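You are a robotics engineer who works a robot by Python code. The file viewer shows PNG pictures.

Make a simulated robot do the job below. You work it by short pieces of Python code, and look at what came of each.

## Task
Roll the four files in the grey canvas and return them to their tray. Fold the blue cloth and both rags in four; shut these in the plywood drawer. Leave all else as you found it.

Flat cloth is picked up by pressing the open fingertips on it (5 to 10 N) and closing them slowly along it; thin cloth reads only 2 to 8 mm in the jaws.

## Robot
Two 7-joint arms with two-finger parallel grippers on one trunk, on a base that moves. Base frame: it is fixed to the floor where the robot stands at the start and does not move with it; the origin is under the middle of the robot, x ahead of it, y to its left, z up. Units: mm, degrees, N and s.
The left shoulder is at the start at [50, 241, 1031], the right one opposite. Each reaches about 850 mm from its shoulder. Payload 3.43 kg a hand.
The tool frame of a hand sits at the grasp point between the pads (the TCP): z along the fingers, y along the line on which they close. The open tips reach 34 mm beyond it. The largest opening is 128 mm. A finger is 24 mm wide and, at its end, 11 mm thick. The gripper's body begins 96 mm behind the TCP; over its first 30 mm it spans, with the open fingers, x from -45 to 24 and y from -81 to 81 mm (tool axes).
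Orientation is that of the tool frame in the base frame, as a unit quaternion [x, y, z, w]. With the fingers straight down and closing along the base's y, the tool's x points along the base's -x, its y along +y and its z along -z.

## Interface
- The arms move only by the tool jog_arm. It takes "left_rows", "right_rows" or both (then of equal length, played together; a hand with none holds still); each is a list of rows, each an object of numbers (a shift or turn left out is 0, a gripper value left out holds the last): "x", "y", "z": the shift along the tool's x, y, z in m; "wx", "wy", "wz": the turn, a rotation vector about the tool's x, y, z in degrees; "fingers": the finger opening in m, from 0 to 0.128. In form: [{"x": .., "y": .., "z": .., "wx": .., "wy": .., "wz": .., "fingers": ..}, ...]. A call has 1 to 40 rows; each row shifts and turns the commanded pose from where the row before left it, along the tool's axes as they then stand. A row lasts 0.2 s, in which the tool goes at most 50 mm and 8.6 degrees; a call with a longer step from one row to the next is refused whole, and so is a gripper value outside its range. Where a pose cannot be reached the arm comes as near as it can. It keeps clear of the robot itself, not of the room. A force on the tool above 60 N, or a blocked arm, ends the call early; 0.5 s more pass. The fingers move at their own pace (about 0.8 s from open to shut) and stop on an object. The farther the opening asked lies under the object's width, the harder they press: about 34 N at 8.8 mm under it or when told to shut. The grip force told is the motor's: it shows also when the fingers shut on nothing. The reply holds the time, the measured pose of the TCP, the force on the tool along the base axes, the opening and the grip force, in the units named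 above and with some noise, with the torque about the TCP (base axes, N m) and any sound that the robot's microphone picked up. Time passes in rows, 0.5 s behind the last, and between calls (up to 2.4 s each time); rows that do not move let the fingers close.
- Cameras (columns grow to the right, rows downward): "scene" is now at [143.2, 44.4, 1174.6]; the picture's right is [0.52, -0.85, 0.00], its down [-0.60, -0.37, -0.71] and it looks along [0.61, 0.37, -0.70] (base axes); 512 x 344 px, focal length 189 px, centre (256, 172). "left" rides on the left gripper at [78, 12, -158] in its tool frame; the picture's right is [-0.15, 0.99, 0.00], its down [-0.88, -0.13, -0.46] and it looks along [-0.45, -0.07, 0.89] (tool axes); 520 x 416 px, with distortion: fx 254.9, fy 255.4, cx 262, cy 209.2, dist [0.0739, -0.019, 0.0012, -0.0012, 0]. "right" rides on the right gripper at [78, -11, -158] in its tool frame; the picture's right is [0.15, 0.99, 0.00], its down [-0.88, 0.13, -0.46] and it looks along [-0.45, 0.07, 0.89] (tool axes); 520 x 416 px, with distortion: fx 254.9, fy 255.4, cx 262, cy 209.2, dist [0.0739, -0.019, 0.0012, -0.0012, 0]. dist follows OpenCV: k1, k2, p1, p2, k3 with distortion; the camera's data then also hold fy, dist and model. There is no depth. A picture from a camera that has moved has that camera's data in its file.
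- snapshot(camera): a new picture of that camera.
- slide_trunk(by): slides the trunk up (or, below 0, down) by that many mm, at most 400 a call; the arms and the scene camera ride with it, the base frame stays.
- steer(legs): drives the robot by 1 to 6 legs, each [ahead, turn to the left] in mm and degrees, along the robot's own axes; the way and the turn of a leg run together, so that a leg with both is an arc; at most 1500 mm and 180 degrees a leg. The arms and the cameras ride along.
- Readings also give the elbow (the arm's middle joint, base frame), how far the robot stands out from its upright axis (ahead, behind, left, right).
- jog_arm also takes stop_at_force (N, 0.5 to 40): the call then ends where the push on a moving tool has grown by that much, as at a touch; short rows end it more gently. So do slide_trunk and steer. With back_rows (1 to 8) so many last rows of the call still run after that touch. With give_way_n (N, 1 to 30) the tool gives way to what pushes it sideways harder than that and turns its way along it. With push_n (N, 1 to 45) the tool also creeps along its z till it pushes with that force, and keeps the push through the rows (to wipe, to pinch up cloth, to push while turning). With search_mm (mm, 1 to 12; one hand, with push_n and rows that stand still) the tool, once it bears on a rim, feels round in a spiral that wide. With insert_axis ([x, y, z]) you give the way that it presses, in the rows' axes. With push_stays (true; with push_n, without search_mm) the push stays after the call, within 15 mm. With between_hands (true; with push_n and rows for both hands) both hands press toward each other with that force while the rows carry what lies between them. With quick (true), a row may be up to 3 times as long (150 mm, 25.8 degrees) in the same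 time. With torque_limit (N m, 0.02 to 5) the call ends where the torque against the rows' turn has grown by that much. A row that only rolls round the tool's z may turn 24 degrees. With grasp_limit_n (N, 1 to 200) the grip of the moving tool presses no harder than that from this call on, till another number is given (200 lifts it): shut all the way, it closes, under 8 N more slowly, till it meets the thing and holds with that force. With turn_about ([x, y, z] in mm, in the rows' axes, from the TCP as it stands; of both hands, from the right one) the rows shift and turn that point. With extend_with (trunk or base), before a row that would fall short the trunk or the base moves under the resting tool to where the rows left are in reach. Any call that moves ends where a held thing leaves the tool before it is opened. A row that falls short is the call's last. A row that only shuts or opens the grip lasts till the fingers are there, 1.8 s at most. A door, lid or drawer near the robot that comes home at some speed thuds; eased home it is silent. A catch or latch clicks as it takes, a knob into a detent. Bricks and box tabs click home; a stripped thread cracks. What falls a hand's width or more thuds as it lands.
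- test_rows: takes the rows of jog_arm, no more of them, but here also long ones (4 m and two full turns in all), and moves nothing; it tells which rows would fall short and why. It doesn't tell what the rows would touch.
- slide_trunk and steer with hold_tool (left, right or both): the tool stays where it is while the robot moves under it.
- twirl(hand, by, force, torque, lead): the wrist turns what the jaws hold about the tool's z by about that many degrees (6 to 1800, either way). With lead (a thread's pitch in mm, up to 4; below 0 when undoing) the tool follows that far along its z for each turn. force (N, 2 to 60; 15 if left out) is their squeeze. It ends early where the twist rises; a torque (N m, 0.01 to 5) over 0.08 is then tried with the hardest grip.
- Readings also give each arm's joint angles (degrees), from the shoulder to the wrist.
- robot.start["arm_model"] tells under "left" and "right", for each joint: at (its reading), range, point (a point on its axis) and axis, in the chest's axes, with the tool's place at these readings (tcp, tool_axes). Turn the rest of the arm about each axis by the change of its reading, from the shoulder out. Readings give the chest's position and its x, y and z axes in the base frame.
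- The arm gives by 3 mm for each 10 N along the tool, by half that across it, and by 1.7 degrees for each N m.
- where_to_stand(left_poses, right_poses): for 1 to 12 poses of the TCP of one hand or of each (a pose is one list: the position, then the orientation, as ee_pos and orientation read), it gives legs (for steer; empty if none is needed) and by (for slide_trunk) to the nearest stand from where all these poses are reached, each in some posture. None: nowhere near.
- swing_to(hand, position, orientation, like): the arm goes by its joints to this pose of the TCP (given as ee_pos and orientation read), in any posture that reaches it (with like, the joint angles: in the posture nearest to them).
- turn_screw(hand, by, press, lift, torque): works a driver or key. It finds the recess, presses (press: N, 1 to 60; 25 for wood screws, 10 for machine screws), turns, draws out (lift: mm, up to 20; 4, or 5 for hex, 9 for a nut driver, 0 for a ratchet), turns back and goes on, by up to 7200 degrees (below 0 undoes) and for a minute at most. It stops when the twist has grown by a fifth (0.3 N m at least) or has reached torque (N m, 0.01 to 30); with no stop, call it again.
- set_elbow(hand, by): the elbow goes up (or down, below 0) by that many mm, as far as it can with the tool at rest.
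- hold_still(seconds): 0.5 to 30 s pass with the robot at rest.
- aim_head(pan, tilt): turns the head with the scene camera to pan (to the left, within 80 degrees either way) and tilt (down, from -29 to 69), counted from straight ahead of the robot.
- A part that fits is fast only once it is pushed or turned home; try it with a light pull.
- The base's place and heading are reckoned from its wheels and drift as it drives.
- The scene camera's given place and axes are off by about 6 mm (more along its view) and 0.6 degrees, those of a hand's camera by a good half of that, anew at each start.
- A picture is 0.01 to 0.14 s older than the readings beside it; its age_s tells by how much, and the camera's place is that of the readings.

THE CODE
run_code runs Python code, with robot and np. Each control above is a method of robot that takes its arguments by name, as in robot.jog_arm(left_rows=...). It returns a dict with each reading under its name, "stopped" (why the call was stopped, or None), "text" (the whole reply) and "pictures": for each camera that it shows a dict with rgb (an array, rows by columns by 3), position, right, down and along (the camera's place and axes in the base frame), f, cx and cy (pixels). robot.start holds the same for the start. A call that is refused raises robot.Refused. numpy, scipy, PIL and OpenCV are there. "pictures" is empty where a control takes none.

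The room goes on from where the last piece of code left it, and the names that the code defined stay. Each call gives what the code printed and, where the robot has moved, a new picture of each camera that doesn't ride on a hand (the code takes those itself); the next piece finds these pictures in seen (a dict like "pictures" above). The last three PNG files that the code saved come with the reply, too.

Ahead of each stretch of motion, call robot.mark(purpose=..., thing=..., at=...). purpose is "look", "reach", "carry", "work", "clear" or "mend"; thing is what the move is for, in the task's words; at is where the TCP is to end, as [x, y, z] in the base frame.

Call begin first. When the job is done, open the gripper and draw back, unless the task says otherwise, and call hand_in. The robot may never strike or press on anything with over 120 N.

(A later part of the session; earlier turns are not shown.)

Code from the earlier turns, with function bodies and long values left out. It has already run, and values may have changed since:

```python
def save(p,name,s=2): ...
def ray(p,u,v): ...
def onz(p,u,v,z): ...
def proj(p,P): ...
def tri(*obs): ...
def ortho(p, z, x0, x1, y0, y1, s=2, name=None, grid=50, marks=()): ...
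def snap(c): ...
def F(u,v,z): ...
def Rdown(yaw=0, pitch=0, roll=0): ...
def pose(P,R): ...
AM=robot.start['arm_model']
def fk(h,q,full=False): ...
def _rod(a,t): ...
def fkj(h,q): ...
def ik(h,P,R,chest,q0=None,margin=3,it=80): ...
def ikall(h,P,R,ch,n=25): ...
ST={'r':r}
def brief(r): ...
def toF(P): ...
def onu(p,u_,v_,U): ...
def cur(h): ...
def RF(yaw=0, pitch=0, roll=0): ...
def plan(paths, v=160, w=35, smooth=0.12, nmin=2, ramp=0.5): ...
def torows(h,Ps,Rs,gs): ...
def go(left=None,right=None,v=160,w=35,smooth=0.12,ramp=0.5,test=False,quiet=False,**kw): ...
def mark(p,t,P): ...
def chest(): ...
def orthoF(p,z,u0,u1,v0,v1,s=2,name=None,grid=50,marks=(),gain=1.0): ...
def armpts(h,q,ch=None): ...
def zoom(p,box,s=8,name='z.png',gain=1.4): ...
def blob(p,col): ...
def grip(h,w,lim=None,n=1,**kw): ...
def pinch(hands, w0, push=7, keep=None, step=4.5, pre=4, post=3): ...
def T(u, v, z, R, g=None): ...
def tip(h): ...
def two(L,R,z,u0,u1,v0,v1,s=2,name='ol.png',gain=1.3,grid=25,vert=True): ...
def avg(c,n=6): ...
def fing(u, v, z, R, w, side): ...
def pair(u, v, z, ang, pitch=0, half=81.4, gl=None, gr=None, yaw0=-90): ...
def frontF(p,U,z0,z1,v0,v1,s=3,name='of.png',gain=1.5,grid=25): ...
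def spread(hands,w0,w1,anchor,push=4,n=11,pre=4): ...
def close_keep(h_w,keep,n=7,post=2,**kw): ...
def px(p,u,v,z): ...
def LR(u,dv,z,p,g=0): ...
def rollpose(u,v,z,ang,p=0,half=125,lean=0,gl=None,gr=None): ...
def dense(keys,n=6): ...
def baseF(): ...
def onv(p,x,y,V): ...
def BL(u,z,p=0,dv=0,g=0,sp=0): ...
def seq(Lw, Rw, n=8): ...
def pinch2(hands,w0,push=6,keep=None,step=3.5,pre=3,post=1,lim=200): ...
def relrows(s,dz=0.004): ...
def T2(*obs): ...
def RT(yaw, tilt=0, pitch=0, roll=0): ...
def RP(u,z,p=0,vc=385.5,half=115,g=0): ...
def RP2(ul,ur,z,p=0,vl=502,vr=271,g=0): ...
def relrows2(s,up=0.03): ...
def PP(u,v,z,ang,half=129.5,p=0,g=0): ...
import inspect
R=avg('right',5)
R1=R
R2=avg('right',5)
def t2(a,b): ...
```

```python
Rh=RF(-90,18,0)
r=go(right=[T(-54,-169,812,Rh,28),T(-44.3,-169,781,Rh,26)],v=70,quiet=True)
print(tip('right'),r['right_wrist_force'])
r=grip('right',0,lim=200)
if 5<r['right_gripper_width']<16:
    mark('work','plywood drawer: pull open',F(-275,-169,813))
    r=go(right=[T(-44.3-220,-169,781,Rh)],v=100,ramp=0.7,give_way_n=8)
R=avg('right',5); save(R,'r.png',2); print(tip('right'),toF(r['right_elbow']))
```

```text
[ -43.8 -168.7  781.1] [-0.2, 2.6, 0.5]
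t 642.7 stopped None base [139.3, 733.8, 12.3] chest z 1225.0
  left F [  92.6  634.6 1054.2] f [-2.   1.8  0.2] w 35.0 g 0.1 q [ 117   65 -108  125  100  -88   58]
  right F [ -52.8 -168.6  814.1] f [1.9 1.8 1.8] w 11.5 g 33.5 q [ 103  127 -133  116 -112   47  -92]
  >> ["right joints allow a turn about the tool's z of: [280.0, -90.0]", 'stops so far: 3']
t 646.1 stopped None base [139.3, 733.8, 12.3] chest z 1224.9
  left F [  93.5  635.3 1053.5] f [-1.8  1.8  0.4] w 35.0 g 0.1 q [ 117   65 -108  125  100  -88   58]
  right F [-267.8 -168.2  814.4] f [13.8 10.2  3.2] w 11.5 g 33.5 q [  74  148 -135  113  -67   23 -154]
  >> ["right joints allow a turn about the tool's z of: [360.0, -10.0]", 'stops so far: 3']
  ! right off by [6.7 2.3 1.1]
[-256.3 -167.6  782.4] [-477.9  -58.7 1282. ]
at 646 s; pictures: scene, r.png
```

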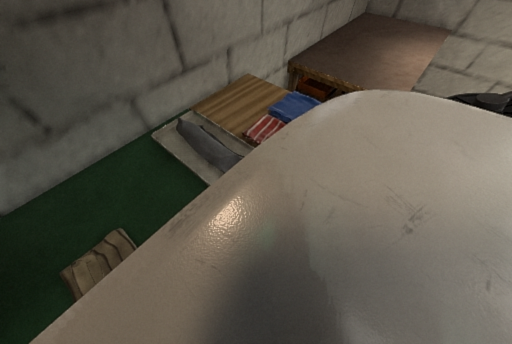

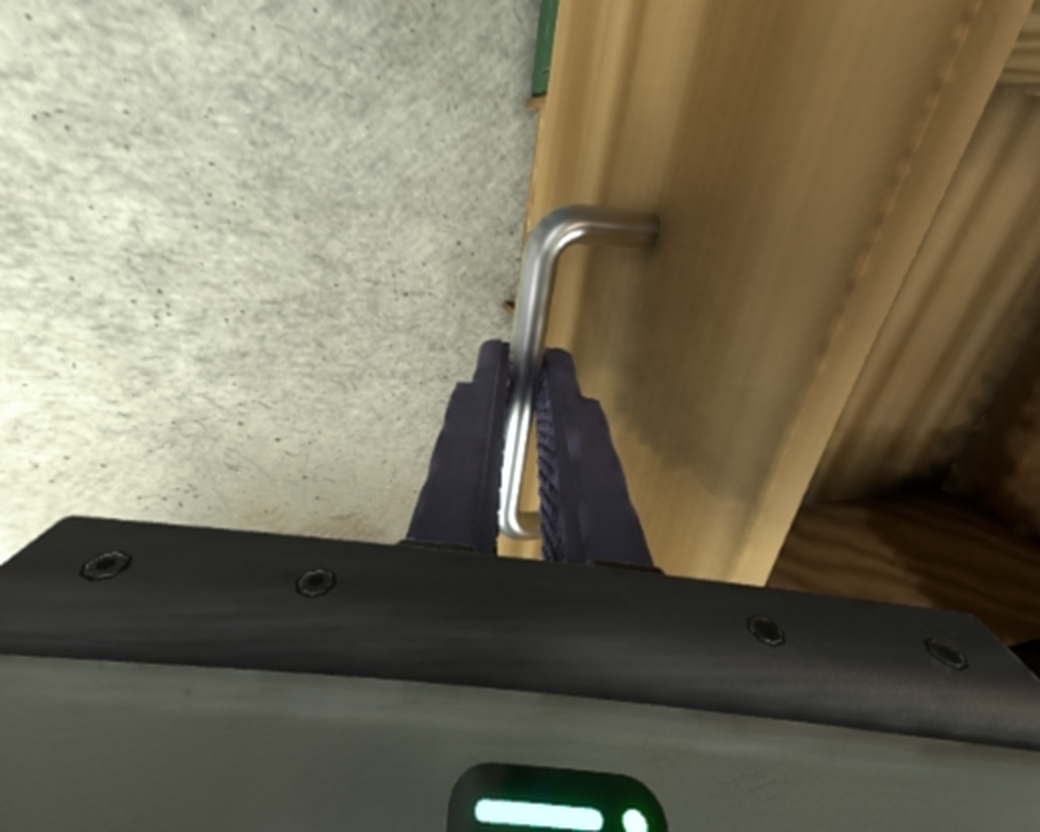

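```python
P,Rc=cur('right')
t=tip('right')
print(seq(None,[T(t[0]-40,t[1]-0.5,t[2],Rc),T(t[0]-85,t[1]-1,t[2],Rc)],4))
zoom(R,(380,0,520,340),3,'z.png',2.5)
print(toF(np.array(R['position'])))
for z in (725,735,880): print(z,[px(R,x,y,z) for x,y in((950,470),(1000,90),(805,500),(1035,360))])
```

```text
right hand would fall short: row 4, 5, 6, 7, 8 (row 4: joint 2, 7 at its end (1 is at the shoulder); short by 10.0 mm and 0.0 degrees; another posture of the arm reaches the last pose; with extend_with the robot looks for a place from which the rows are in reach)
[-331.5  -93.5  960.9]
725 [array([ 181.3, -283.5,  725. ]), array([ 22.3, -26.4, 725. ]), array([  23.2, -299.8,  725. ]), array([ 204.1, -181.5,  725. ])]
735 [array([ 159.6, -275.4,  735. ]), array([  7.3, -29.3, 735. ]), array([   8.2, -291. ,  735. ]), array([ 181.4, -177.8,  735. ])]
880 [array([-155.6, -158.7,  880. ]), array([-210.1,  -70.5,  880. ]), array([-209.8, -164.2,  880. ]), array([-147.8, -123.7,  880. ])]
at 646 s; pictures: scene, z.png
```

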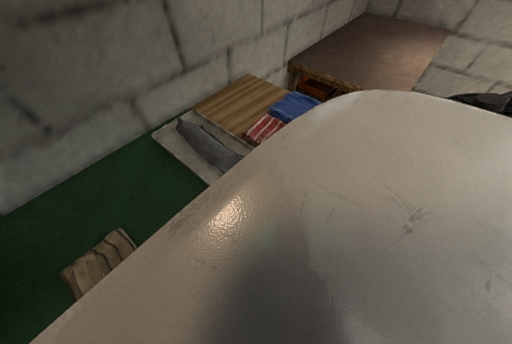

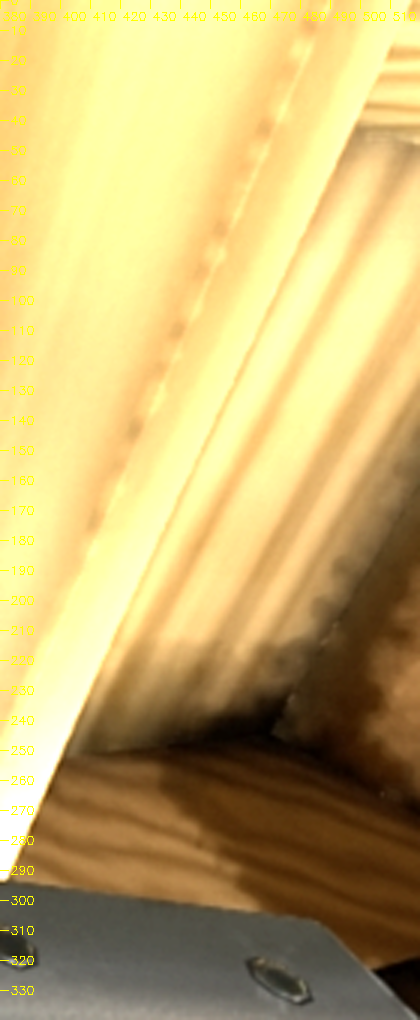

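```python
bar=t+np.array([-22*np.sin(np.radians(18)),0,22*np.cos(np.radians(18))]); print(bar)
def HB(u,p,ro=0,g=None):
    Rq=RF(-90,p,ro); return (F(u,bar[1]-0.5,bar[2]-0.5)-Rq.apply([0,0,12]),Rq,g)
for p,ro in ((18,0),(10,0),(5,0),(28,0),(38,0),(18,10),(18,-10),(10,10),(10,-10)):
    print(p,ro,seq(None,[HB(bar[0]-40,(18+p)/2,ro/2),HB(bar[0]-80,p,ro)],4)[:150])
print([ (j['range']) for j in robot.start['arm_model']['right']['joints']] if 'joints' in robot.start['arm_model']['right'] else robot.start['arm_model']['right'].keys())
```

```text
[-263.1 -167.6  803.3]
18 0 right hand would fall short: row 5, 6, 7, 8 (row 5: joint 2, 7 at its end (1 is at the shoulder); short by 6.0 mm and 0.0 degrees; another posture of 
10 0 every row is in reach
5 0 every row is in reach
28 0 right hand would fall short: row 3, 4, 5, 6, 7, 8 (row 3: joint 2, 7 at its end (1 is at the shoulder); short by 12.0 mm and 1.0 degrees; another post
38 0 right hand would fall short: row 2, 3, 4, 5, 6, 7, 8 (row 2: joint 2, 7 at its end (1 is at the shoulder); short by 10.0 mm and 2.0 degrees; another p
18 10 right hand would fall short: row 6, 7, 8 (row 6: joint 2, 7 at its end (1 is at the shoulder); short by 12.0 mm and 1.0 degrees; another posture of th
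18 -10 right hand would fall short: row 6, 7, 8 (row 6: joint 2, 7 at its end (1 is at the shoulder); short by 12.0 mm and 1.0 degrees; another posture of th
10 10 every row is in reach
10 -10 every row is in reach
dict_keys(['at', 'range', 'point', 'axis', 'slides', 'tcp', 'tool_axes'])
at 646 s; pictures: scene
```

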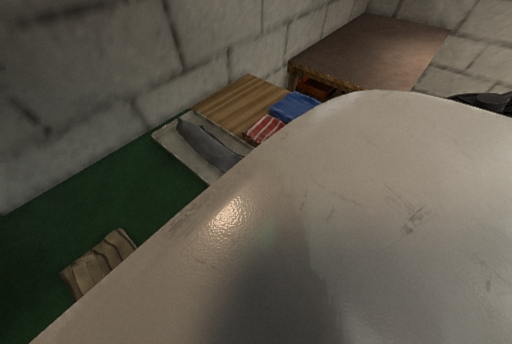

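```python
for d,p,ro in ((100,8,0),(120,6,0),(140,5,0),(140,5,-8),(140,5,8)):
    print(d,p,ro,seq(None,[HB(bar[0]-50,p+3,ro/2),HB(bar[0]-d,p,ro)],6)[:170])
print(AM['right']['range'])
```

```text
100 8 0 every row is in reach
120 6 0 every row is in reach
140 5 0 every row is in reach
140 5 -8 every row is in reach
140 5 8 every row is in reach
[[-66.0, 170.0], [-23.0, 147.0], [-147.0, 147.0], [2.0, 144.0], [-164.0, 164.0], [-115.0, 115.0], [-172.0, 172.0]]
at 646 s; pictures: scene
```

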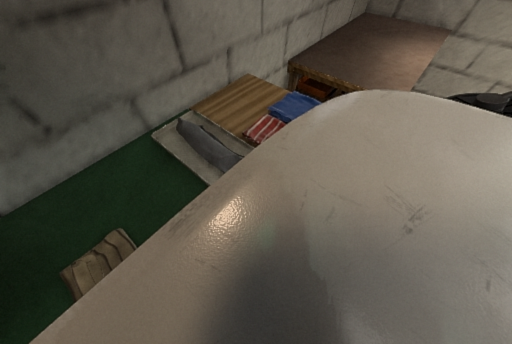

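```python
mark('work','plywood drawer: pull open',F(bar[0]-115,-168,815))
r=go(right=[HB(bar[0]-55,11),HB(bar[0]-115,7)],v=30,ramp=0.3,stop_at_force=14)
R=avg('right',5); save(R,'r.png',2); print(tip('right'),toF(r['right_elbow']),r['right_torque'])
```

```text
t 651.4 stopped None base [139.3, 733.8, 12.3] chest z 1225.3
  left F [  93.5  635.2 1053.3] f [-1.2  1.3 -1. ] w 35.0 g 0.1 q [ 117   65 -108  125  100  -88   58]
  right F [-379.  -167.6  815.9] f [11.5 11.3  4.7] w 11.5 g 33.6 q [  64  147 -140  109  -62   21 -162]
  >> ["right joints allow a turn about the tool's z of: [360.0, -10.0]", 'stops so far: 3']
[-374.8 -167.1  782.2] [-462.8  -59.8 1323. ] [-0.02, -0.71, -0.34]
at 651 s; pictures: scene, r.png
```

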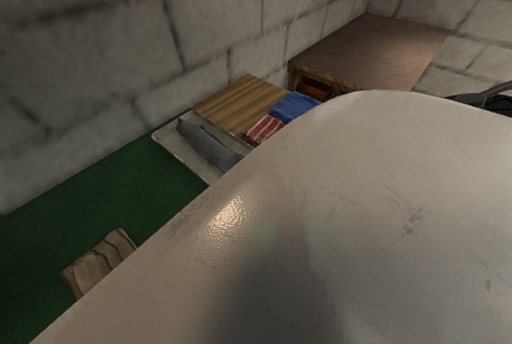

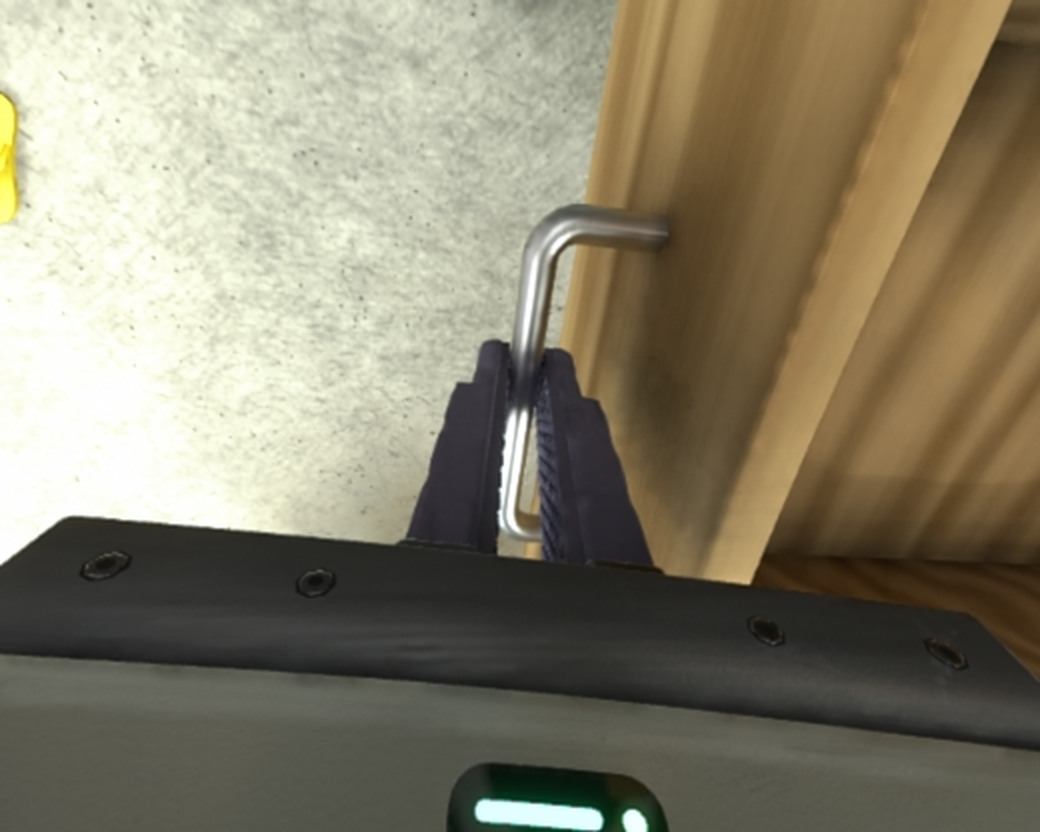

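```python
Rw=[T(-375.5,-167,786,RF(-90,7),28),T(-380,-167,830,RF(-90,5),28),T(-378,-172,895,RF(-95,0),30),T(-290,-200,935,RF(-125,0),34),T(-130,-230,955,RF(-172,0),38)]
print(seq(None,Rw,6))
Rw2=Rw+[T(60,-300,965,RF(-180,0,4),38),T(104,-323,930,RF(-180,0,5),38)]
print(seq(None,Rw2,5))
```

```text
right hand would fall short: row 17 (row 17: joint 2, 7 at its end (1 is at the shoulder); short by 13.0 mm and 1.0 degrees; another posture of the arm reaches the last pose; with extend_with the robot looks for a place from which the rows are in reach)
right hand would fall short: row 14, 15 (row 14: joint 2, 7 at its end (1 is at the shoulder); short by 14.0 mm and 1.0 degrees; another posture of the arm reaches the last pose; with extend_with the robot looks for a place from which the rows are in reach)
at 651 s; pictures: scene
```

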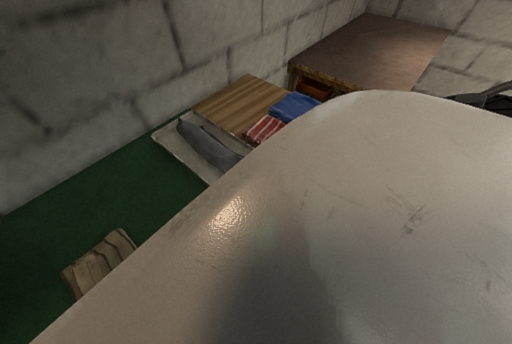

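```python
for y1,y2,p2,u2,v2 in ((-92,-110,-4,-385,-175),(-95,-120,-6,-388,-185),(-92,-105,-8,-390,-190),(-92,-115,0,-385,-195)):
    Rw=[T(-375.5,-167,786,RF(-90,7),28),T(-381,-168,828,RF(y1,4),28),T(u2,v2,897,RF(y2,p2),30),T(-290,-215,935,RF(-140,-2),34),T(-130,-230,955,RF(-174,0),38)]
    print(y1,y2,p2,seq(None,Rw,8)[:140])
```

```text
-92 -110 -4 every row is in reach
-95 -120 -6 every row is in reach
-92 -105 -8 every row is in reach
-92 -115 0 every row is in reach
at 651 s; pictures: scene
```

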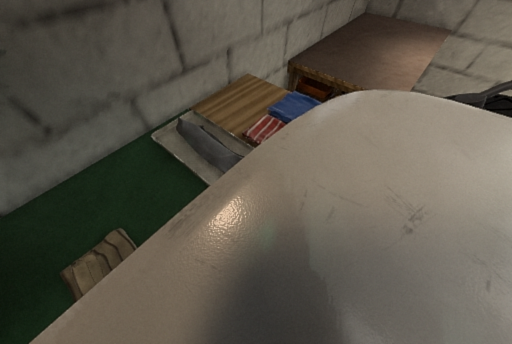

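```python
mark('clear','plywood drawer: handle',F(-385,-195,931))
r=grip('right',28)
Rw=[T(-382,-168,828,RF(-92,4),28),T(-385,-195,900,RF(-115,0),30),T(-290,-215,935,RF(-140,-2),34),T(-130,-230,955,RF(-174,0),38)]
mark('reach','blue cloth',F(104,-320,941))
r=go(right=Rw,v=170,w=40)
R=avg('right',6); RD=R; save(R,'r.png',2); print(tip('right'),toF(r['right_elbow']))
```

```text
t 653.0 stopped None base [139.3, 733.8, 12.3] chest z 1225.3
  left F [  92.5  634.5 1054.4] f [-1.2  1.3 -1.2] w 35.0 g 0.0 q [ 117   65 -108  125  100  -88   58]
  right F [-378.8 -167.6  815.9] f [-0.9  0.2  1.1] w 27.6 g 0.0 q [  64  147 -140  110  -62   21 -161]
  >> ["right joints allow a turn about the tool's z of: [360.0, -10.0]", 'stops so far: 3']
t 657.1 stopped None base [139.3, 733.7, 12.3] chest z 1224.9
  left F [  92.5  634.5 1054.3] f [-1.5  0.4 -0.5] w 35.0 g 0.1 q [ 117   65 -108  125  100  -88   58]
  right F [-135.3 -226.7  983.3] f [-1.1 -1.3  0.4] w 37.8 g 0.2 q [ -9 147 -71 116  -6  29 -75]
  >> ["right joints allow a turn about the tool's z of: [250.0, -140.0]", 'stops so far: 3']
  ! right off by [-5.8  2.1 -5.7]
[-136.1 -227.3  949.3] [-182.8  -65.2 1470. ]
at 657 s; pictures: scene, r.png
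```

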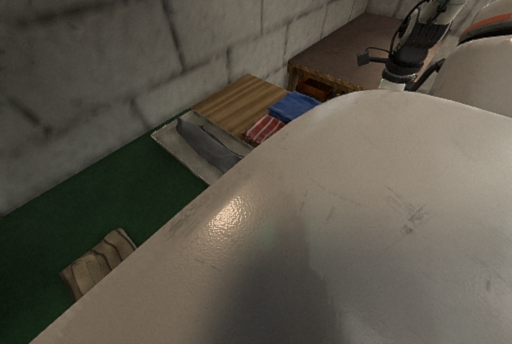

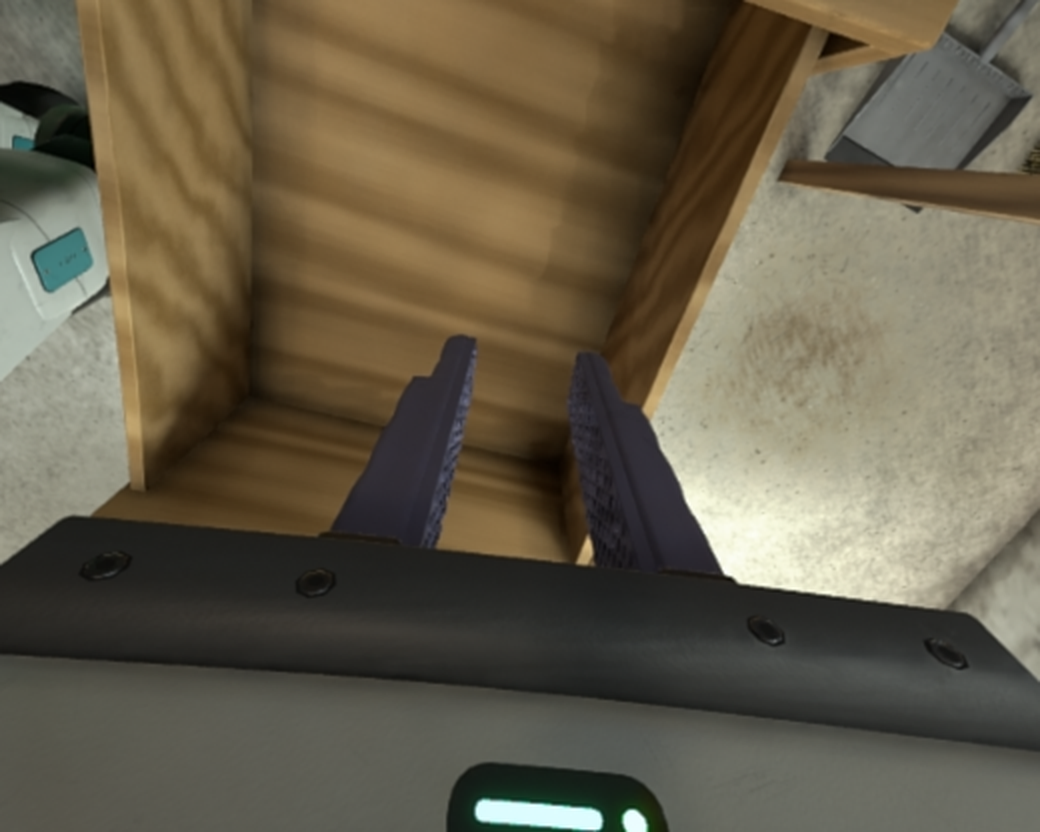

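```python
print(toF(np.array(R['position'])))
for nm,(x,y) in dict(FLfloor=(252,396),FRfloor=(561,461),FLtop=(146,487),FLtopo=(133,487)).items():
    print(nm,[np.round(onu(R,x/2,y/2,U),0) for U in (-316,-320,-324)])
for z in (700,710,720,730): print(z,'floor L',px(R,252,396,z),px(R,251,100,z),'floor R',px(R,561,461,z),px(R,660,200,z),px(R,745,2,z))
for z in (840,850,860,870): print(z,'rim L',px(R,146,487,z),px(R,102,2,z),'rim R',px(R,810,28,z),px(R,645,405,z))
print('top corner',px(R,933,48,882),px(R,750,3,882))
```

```text
[ -55.4 -203.3 1139.3]
FLfloor [array([-316.,  -29.,  723.]), array([-320.,  -26.,  716.]), array([-324.,  -23.,  710.])]
FRfloor [array([-316., -318.,  713.]), array([-320., -319.,  707.]), array([-324., -321.,  700.])]
FLtop [array([-316.,  -24.,  858.]), array([-320.,  -21.,  854.]), array([-324.,  -19.,  850.])]
FLtopo [array([-316.,  -18.,  860.]), array([-320.,  -15.,  856.]), array([-324.,  -12.,  852.])]
700 floor L [-330.1  -19.2  700. ] [-89.3 -15.9 700. ] floor R [-324.3 -321.4  700. ] [ -69.2 -322.3  700. ] [  54.5 -328.5  700. ]
710 floor L [-323.9  -23.4  710. ] [-88.5 -20.1 710. ] floor R [-318.1 -318.7  710. ] [ -68.9 -319.6  710. ] [  52.  -325.7  710. ]
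720 floor L [-317.6  -27.6  720. ] [-87.8 -24.4 720. ] floor R [-312. -316.  720.] [ -68.6 -316.9  720. ] [  49.5 -322.8  720. ]
730 floor L [-311.4  -31.8  730. ] [-87.  -28.7 730. ] floor R [-305.9 -313.3  730. ] [ -68.3 -314.1  730. ] [  47. -320.  730.]
840 rim L [-333.   -12.4  840. ] [-59.8 -14.1 840. ] rim R [  18.6 -321.8  840. ] [-181.9 -323.9  840. ]
850 rim L [-323.8  -18.8  850. ] [-59.6 -20.4 850. ] rim R [  16.2 -317.8  850. ] [-177.7 -319.8  850. ]
860 rim L [-314.5  -25.1  860. ] [-59.5 -26.7 860. ] rim R [  13.7 -313.9  860. ] [-173.5 -315.8  860. ]
870 rim L [-305.2  -31.5  870. ] [-59.3 -33.1 870. ] rim R [  11.2 -309.9  870. ] [-169.2 -311.8  870. ]
top corner [  14.6 -355.6  882. ] [   9.2 -278.7  882. ]
at 657 s; pictures: none, as the robot has not moved
```

```python
Rw=[T(0,-290,968,RF(-180,6,3),40),T(100,-322,952,RF(-180,10,5),40)]
print(seq(None,Rw,6))
q=np.array(ST['r']['right_joint angles'])
for w_ in Rw:
    q,e=ik('right',w_[0],w_[1],chest(),q); print(q.round(),round(e,1),armpts('right',q))
mark('reach','blue cloth',F(98,-325,941))
r=go(right=Rw,v=170)
R=avg('right',6); save(R,'r.png',2); orthoF(R,908,0,220,-370,-110,s=4,name='ol.png',grid=25,gain=1.4); print(tip('right'),toF(r['right_elbow']))
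```

```text
every row is in reach
[-19. 137. -54.  87.   0.  47. -65.] 0.1 (array([  -3.6, -291.7, 1001.8]), array([-148.7, -103.4, 1425. ]), array([ -28.3, -304. , 1236.2]))
[-38. 127. -34.  62.   1.  57. -60.] 0.1 (array([  94.1, -324.9,  985.4]), array([-106.2, -132.5, 1357.2]), array([  53.2, -345.3, 1216.9]))
t 659.5 stopped None base [139.3, 733.7, 12.3] chest z 1225.0
  left F [  92.6  634.3 1054.3] f [-1.2 -0.9 -0.9] w 35.0 g 0.0 q [ 117   65 -108  125  100  -88   58]
  right F [  94.4 -325.6  984.6] f [-1.   2.  -0.1] w 40.6 g 0.0 q [-38 127 -34  61   1  58 -60]
  >> ["right joints allow a turn about the tool's z of: [260.0, -130.0]", 'stops so far: 3']
[ 100.2 -322.5  951.3] [-104.2 -133.  1355. ]
at 659 s; pictures: scene, r.png, ol.png
```

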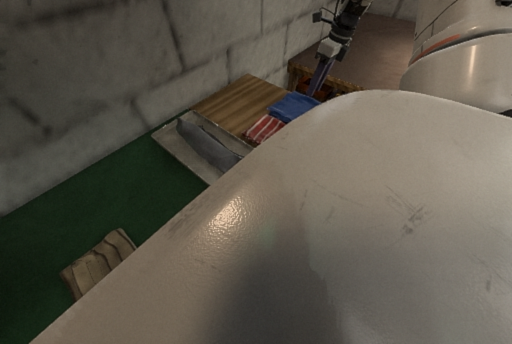

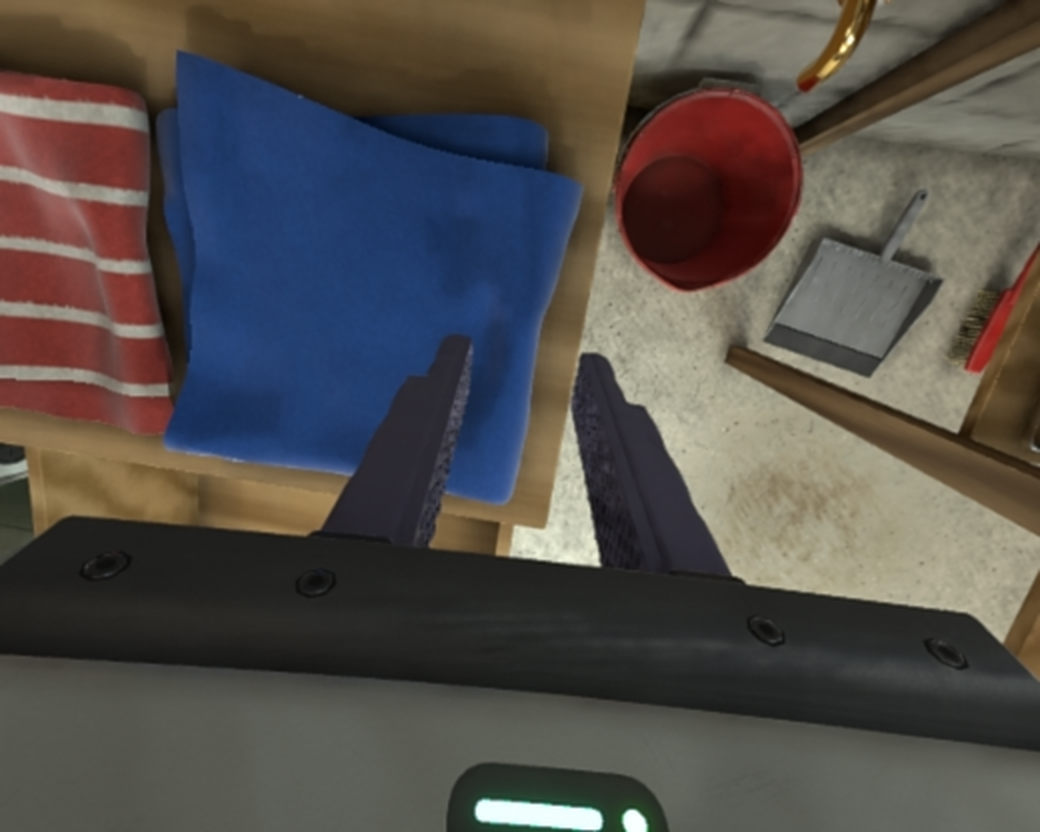

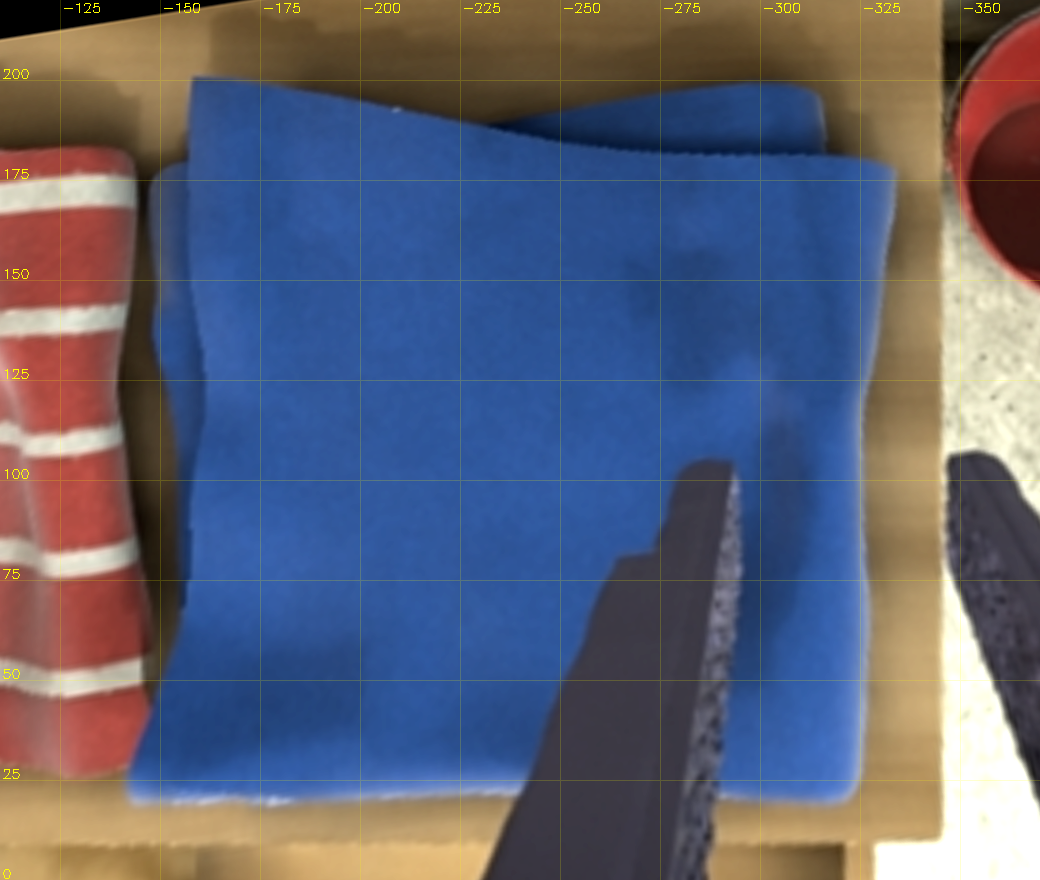

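```python
Rg=RF(-180,10,5)
r=go(right=[T(104,-313,922,Rg,40),T(105,-311.5,907.5,Rg,40)],v=70,quiet=True)
print(tip('right'),r['right_wrist_force'])
r=close_keep({'right':40},{'right':-1},grasp_limit_n=200)
R=avg('right',3); save(R,'r.png',2); print(tip('right'))
```

```text
! right off by [-0.1 -0.4  3. ]
[ 105.  -311.9  910.6] [-1.1, -1.7, 7.0]
t 662.7 stopped None base [139.3, 733.7, 12.3] chest z 1226.2
  left F [  92.1  635.2 1054.1] f [-1.6 -1.1 -1.1] w 35.0 g 0.0 q [ 117   66 -108  125  100  -87   58]
  right F [  98.9 -296.8  945.6] f [ 0.1 -1.3  8.1] w 8.8 g 30.6 q [-40 128 -32  70   2  48 -60]
  >> ["right joints allow a turn about the tool's z of: [260.0, -140.0]", 'stops so far: 3']
[ 104.9 -294.1  912.2]
at 663 s; pictures: scene, r.png
```

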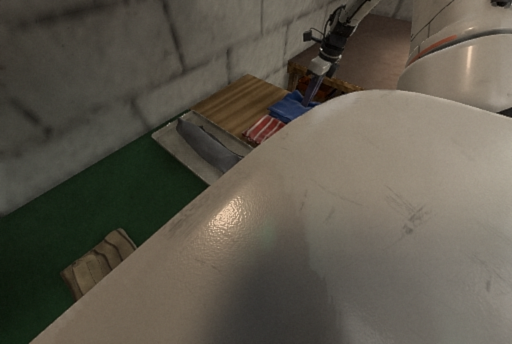

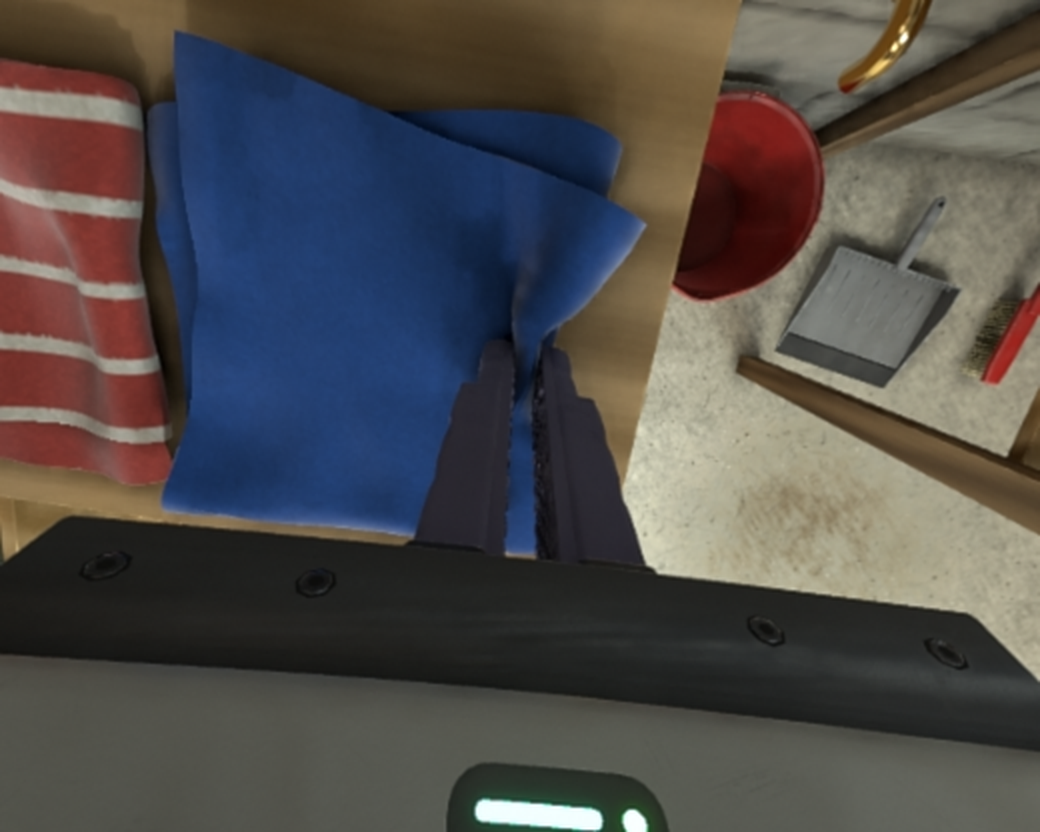

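```python
def H(u,v,z,ro,p=10,g=None): return T(u,v,z,RF(-180,p,ro),g)
Rw=[H(103,-262,975,7),H(70,-220,1078,10),H(-85,-192,1070,15),H(-106,-115,985,21),H(-104,-60,900,24)]
lay=[H(-100,-75,858,22),H(-98,-105,835,20),H(-96,-150,790,15),H(-96,-195,745,9),H(-96,-212,727,6)]
tx=seq(None,Rw+lay,4); print(tx)
q=np.array(ST['r']['right_joint angles'])
for w_ in Rw+lay:
    q,e=ik('right',w_[0],w_[1],chest(),q); print(q.round(),round(e,1),armpts('right',q)[1:])
if tx.startswith('every'):
    mark('carry','blue cloth',F(-102,-215,760))
    r=go(right=Rw,v=150)
    R=avg('right',4); save(R,'r.png',2); print(tip('right'),toF(r['right_elbow']))
```

```text
every row is in reach
[-29. 135. -38.  76.   2.  53. -57.] 0.0 (array([-111.5, -106.4, 1402.3]), array([  56.5, -294.8, 1238.9]))
[-10. 144. -44.  85.  -3.  63. -51.] 0.0 (array([-171.6,  -73.5, 1461.8]), array([  23.8, -266.8, 1339.9]))
[ 29. 144. -65. 104. -27.  68. -48.] 0.0 (array([-338.7,  -77.2, 1440.2]), array([-130.3, -261.9, 1326.8]))
[ 33. 141. -76. 120. -30.  54. -48.] 0.0 (array([-349. ,  -89.4, 1422.4]), array([-149.8, -211.7, 1233.3]))
[ 30. 130. -84. 126. -36.  37. -45.] 0.0 (array([-318.6, -130.7, 1386.6]), array([-146.8, -169.8, 1142.9]))
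[ 28. 123. -86. 122. -38.  31. -45.] 0.0 (array([-298.8, -151.2, 1360.8]), array([-143.5, -176. , 1104.6]))
[ 28. 119. -88. 116. -38.  30. -47.] 0.1 (array([-291.7, -160.9, 1343.2]), array([-142. , -197.2, 1084.9]))
[ 28. 112. -91. 107. -40.  26. -49.] 0.1 (array([-274.8, -174.8, 1312.5]), array([-141.2, -219.7, 1046.9]))
[ 27. 105. -94.  99. -41.  20. -49.] 0.1 (array([-257.5, -184.4, 1280.3]), array([-142.2, -237.1, 1007.7]))
[ 25. 102. -94.  96. -43.  17. -48.] 0.1 (array([-249.7, -187. , 1267.4]), array([-142.8, -240.3,  991.4]))
t 667.7 stopped None base [139.3, 733.7, 12.3] chest z 1224.6
  left F [  92.3  634.8 1053.9] f [ 0.  -1.7 -1.1] w 35.0 g 0.0 q [ 117   66 -108  125  100  -88   58]
  right F [-109.8  -72.9  929.2] f [ 0.6  0.  -0.9] w 8.4 g 29.0 q [ 38 130 -87 126 -43  40 -39]
  >> ["right joints allow a turn about the tool's z of: [300.0, -150.0]", 'stops so far: 3']
[-104.6  -59.   898.6] [-338.2 -132.3 1369. ]
at 669 s; pictures: scene, r.png
```

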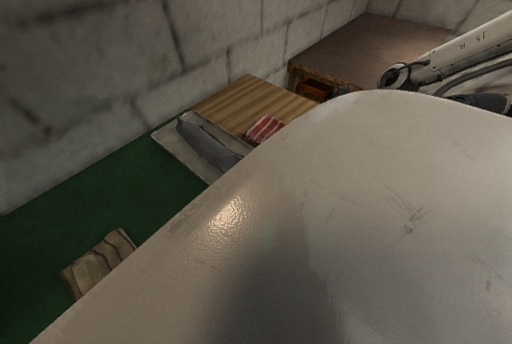

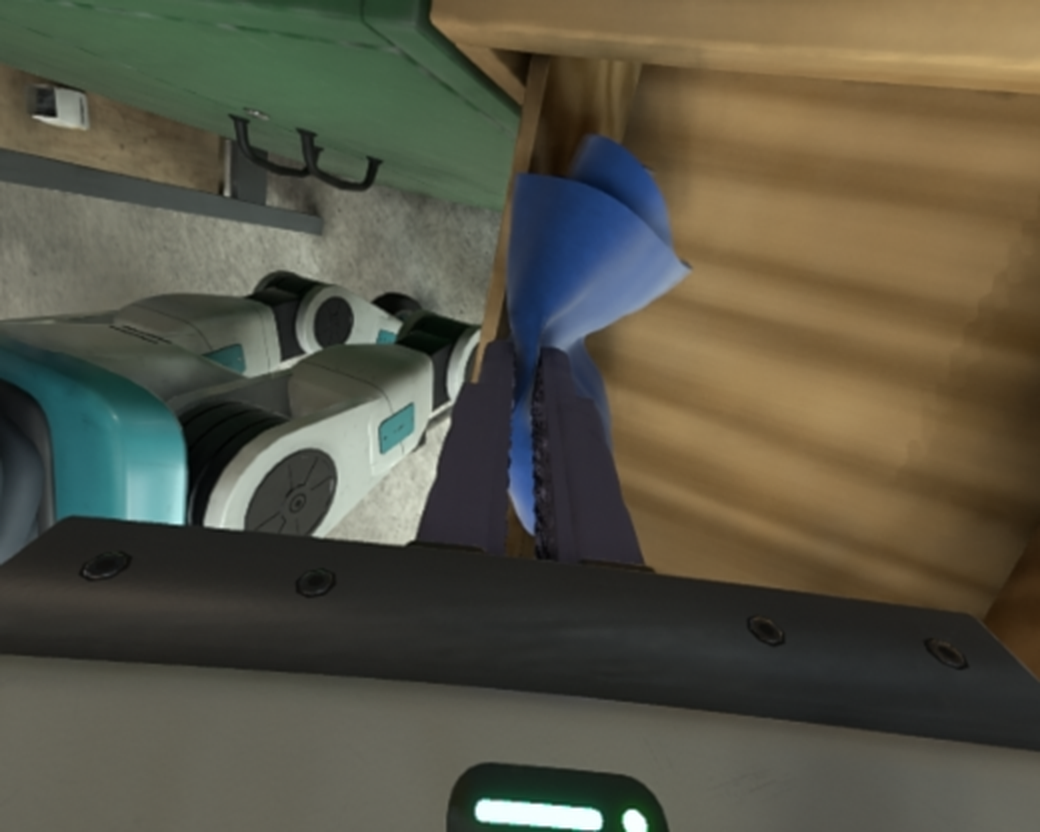

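```python
lay=[H(-102,-40,886,26),H(-101,-40,868,26),H(-100,-72,853,23),H(-98,-112,830,20),H(-96,-160,785,15),H(-96,-198,745,9),H(-96,-213,729,6)]
tx=seq(None,lay,4); print(tx)
if tx.startswith('every'):
    r=go(right=lay,v=85,smooth=0.08)
    R=avg('right',4); save(R,'r.png',2); orthoF(R,720,-240,40,-330,0,s=3,name='ol.png',grid=25,gain=1.5); print(tip('right'),toF(r['right_elbow']))
```

```text
every row is in reach
t 672.4 stopped None base [139.3, 733.8, 12.3] chest z 1224.7
  left F [  92.3  634.9 1054.1] f [ 0.1 -1.8 -1.1] w 35.0 g 0.0 q [ 117   66 -108  125  100  -88   58]
  right F [-101.8 -215.8  762.7] f [-1.7  1.4  3. ] w 8.4 g 29.0 q [  34  103 -101   96  -47   18  -45]
  >> ["right joints allow a turn about the tool's z of: [310.0, -140.0]", 'stops so far: 3']
[ -95.8 -212.1  729.4] [-259.8 -186.8 1265. ]
at 672 s; pictures: scene, r.png, ol.png
```

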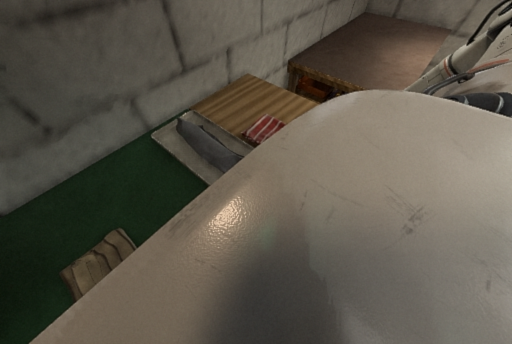

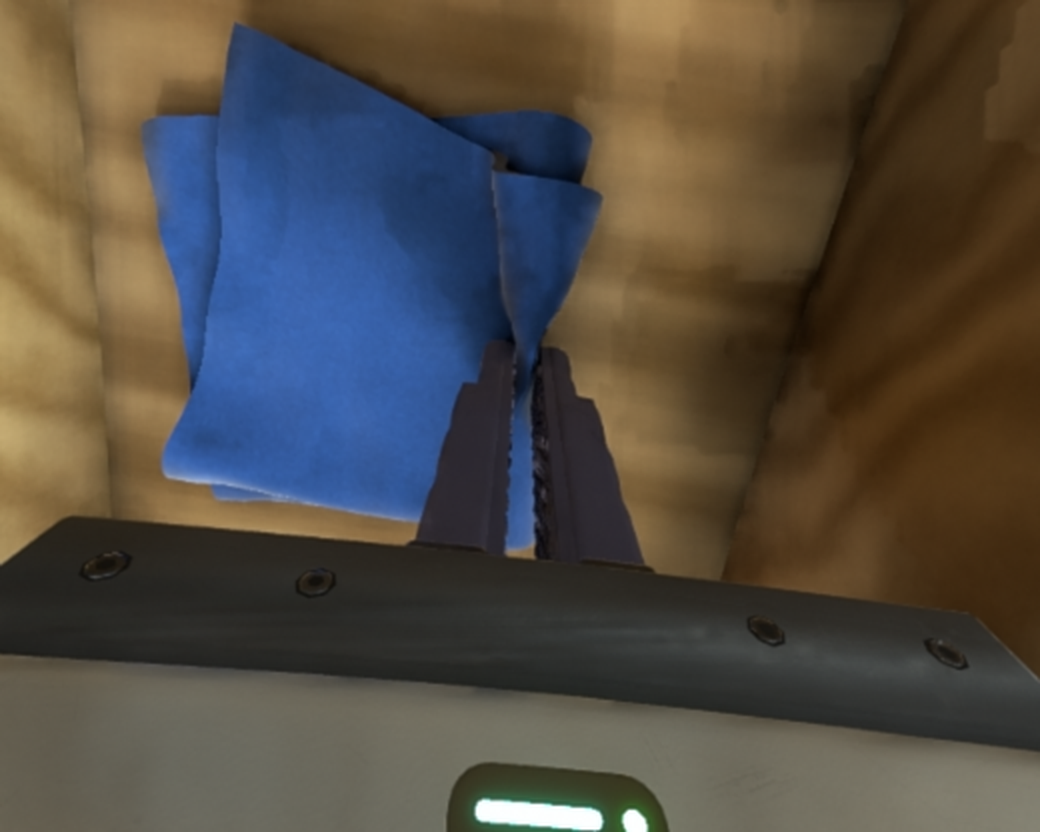

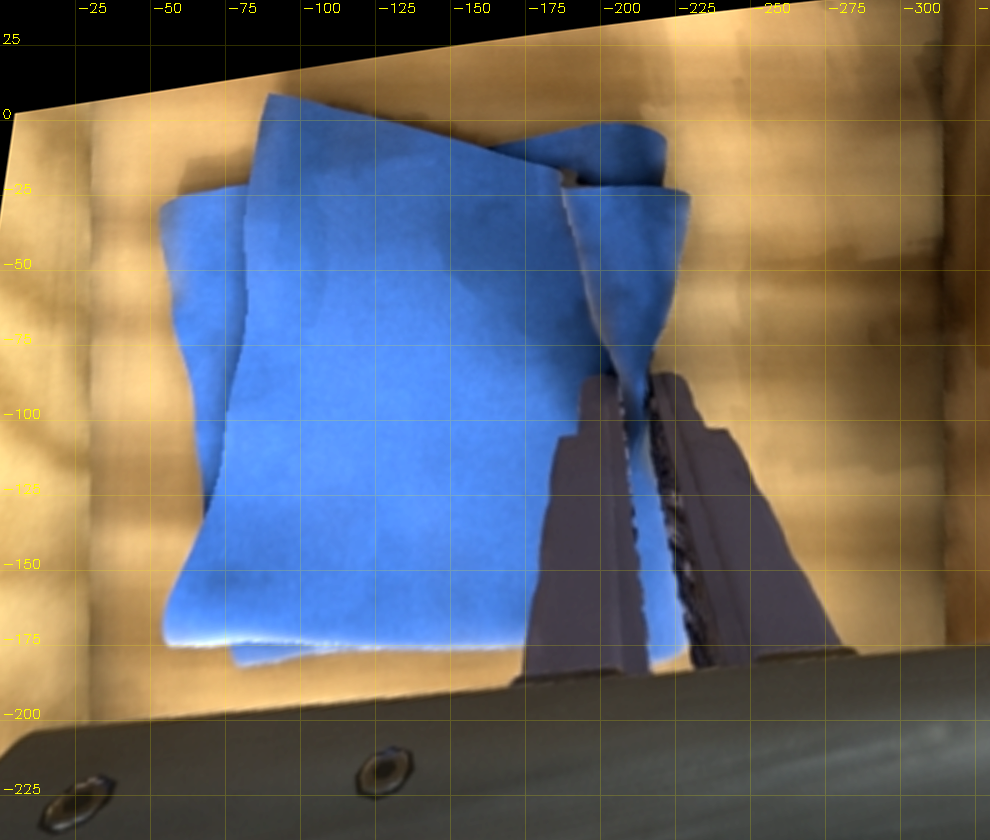

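```python
mark('clear','blue cloth',F(-106,-200,900))
r=robot.jog_arm(right_rows=[{'y':0.002,'z':0.002,'fingers':0.016},{'y':0.002,'z':0.001,'fingers':0.026},{'y':0.001,'fingers':0.032},{'z':-0.004,'fingers':0.034},{'z':-0.012},{'z':-0.022}]); ST['r']=r
r=go(right=[H(-104,-205,820,6,10,36),H(-100,-185,885,8,10,38)],v=150)
R=avg('right',4); RB=R; save(R,'r.png',2); orthoF(R,722,-260,40,-330,0,s=3,name='ol.png',grid=25,gain=1.5); print(tip('right'),toF(r['right_elbow']))
```

```text
t 675.9 stopped None base [139.3, 733.7, 12.3] chest z 1224.9
  left F [  92.3  634.8 1054.2] f [ 0.2 -1.9 -1.1] w 35.0 g 0.1 q [ 117   66 -108  125  100  -88   58]
  right F [-106.7 -189.6  918.7] f [-0.8  1.4  2.5] w 36.4 g 0.1 q [ 33 129 -85 116 -50  34 -37]
  >> ["right joints allow a turn about the tool's z of: [300.0, -150.0]", 'stops so far: 3']
[-100.8 -185.   885.5] [-324.3 -134.3 1376. ]
at 676 s; pictures: scene, r.png, ol.png
```

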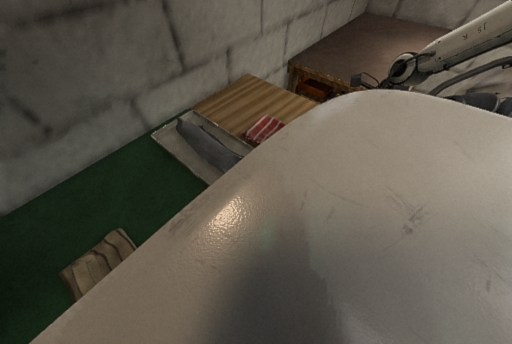

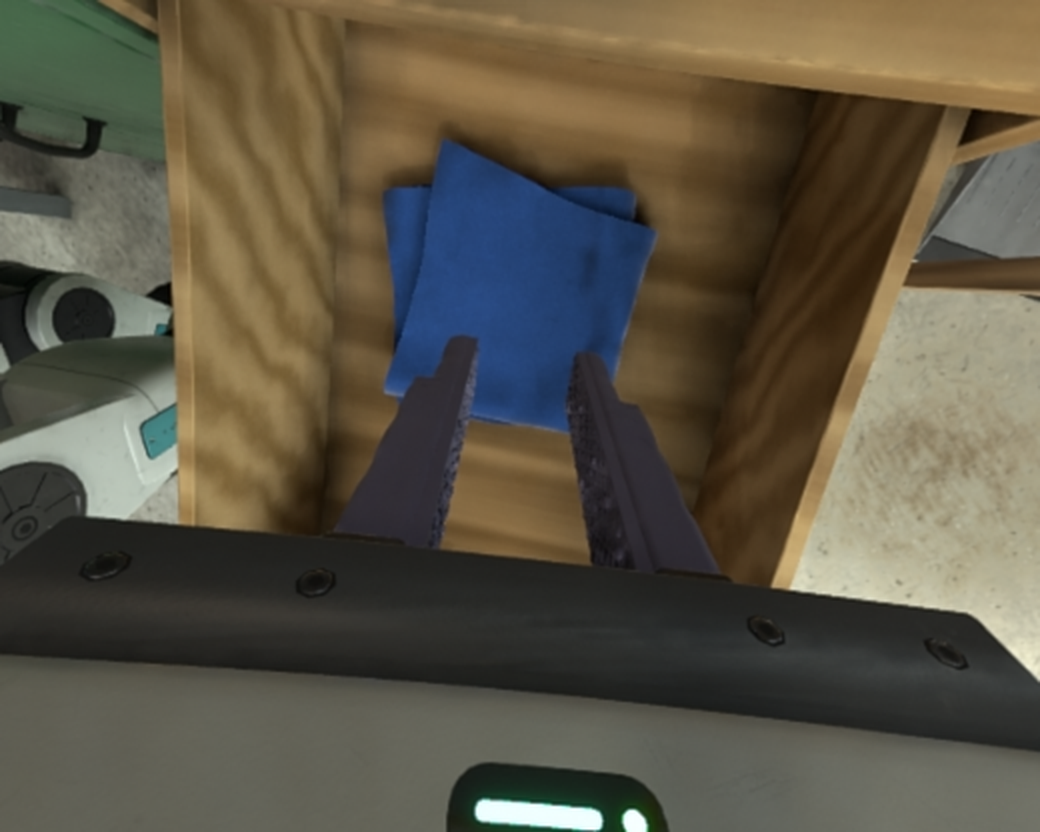

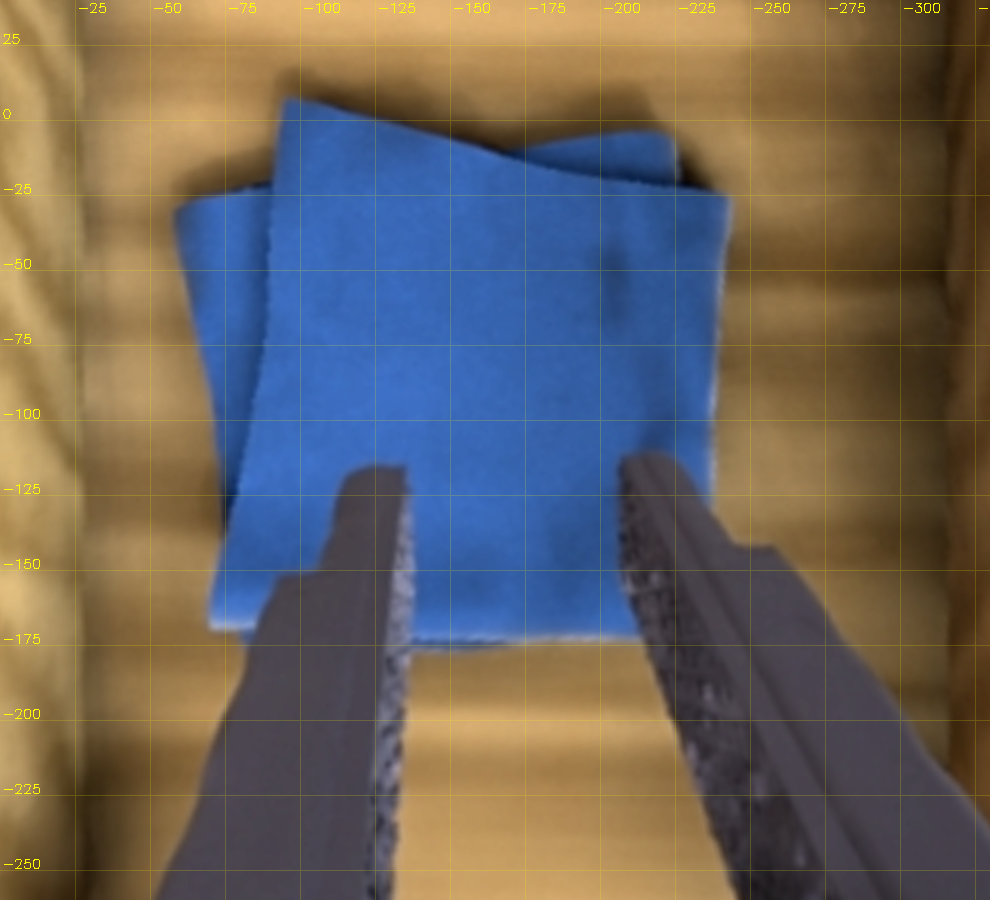

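```python
RB=avg('right',16)
zoom(RB,(180,55,340,225),7,'z.png',2.0)
print(toF(np.array(RB['position'])))
```

```text
[ -57.9 -200.3 1088.2]
at 676 s; pictures: z.png
```

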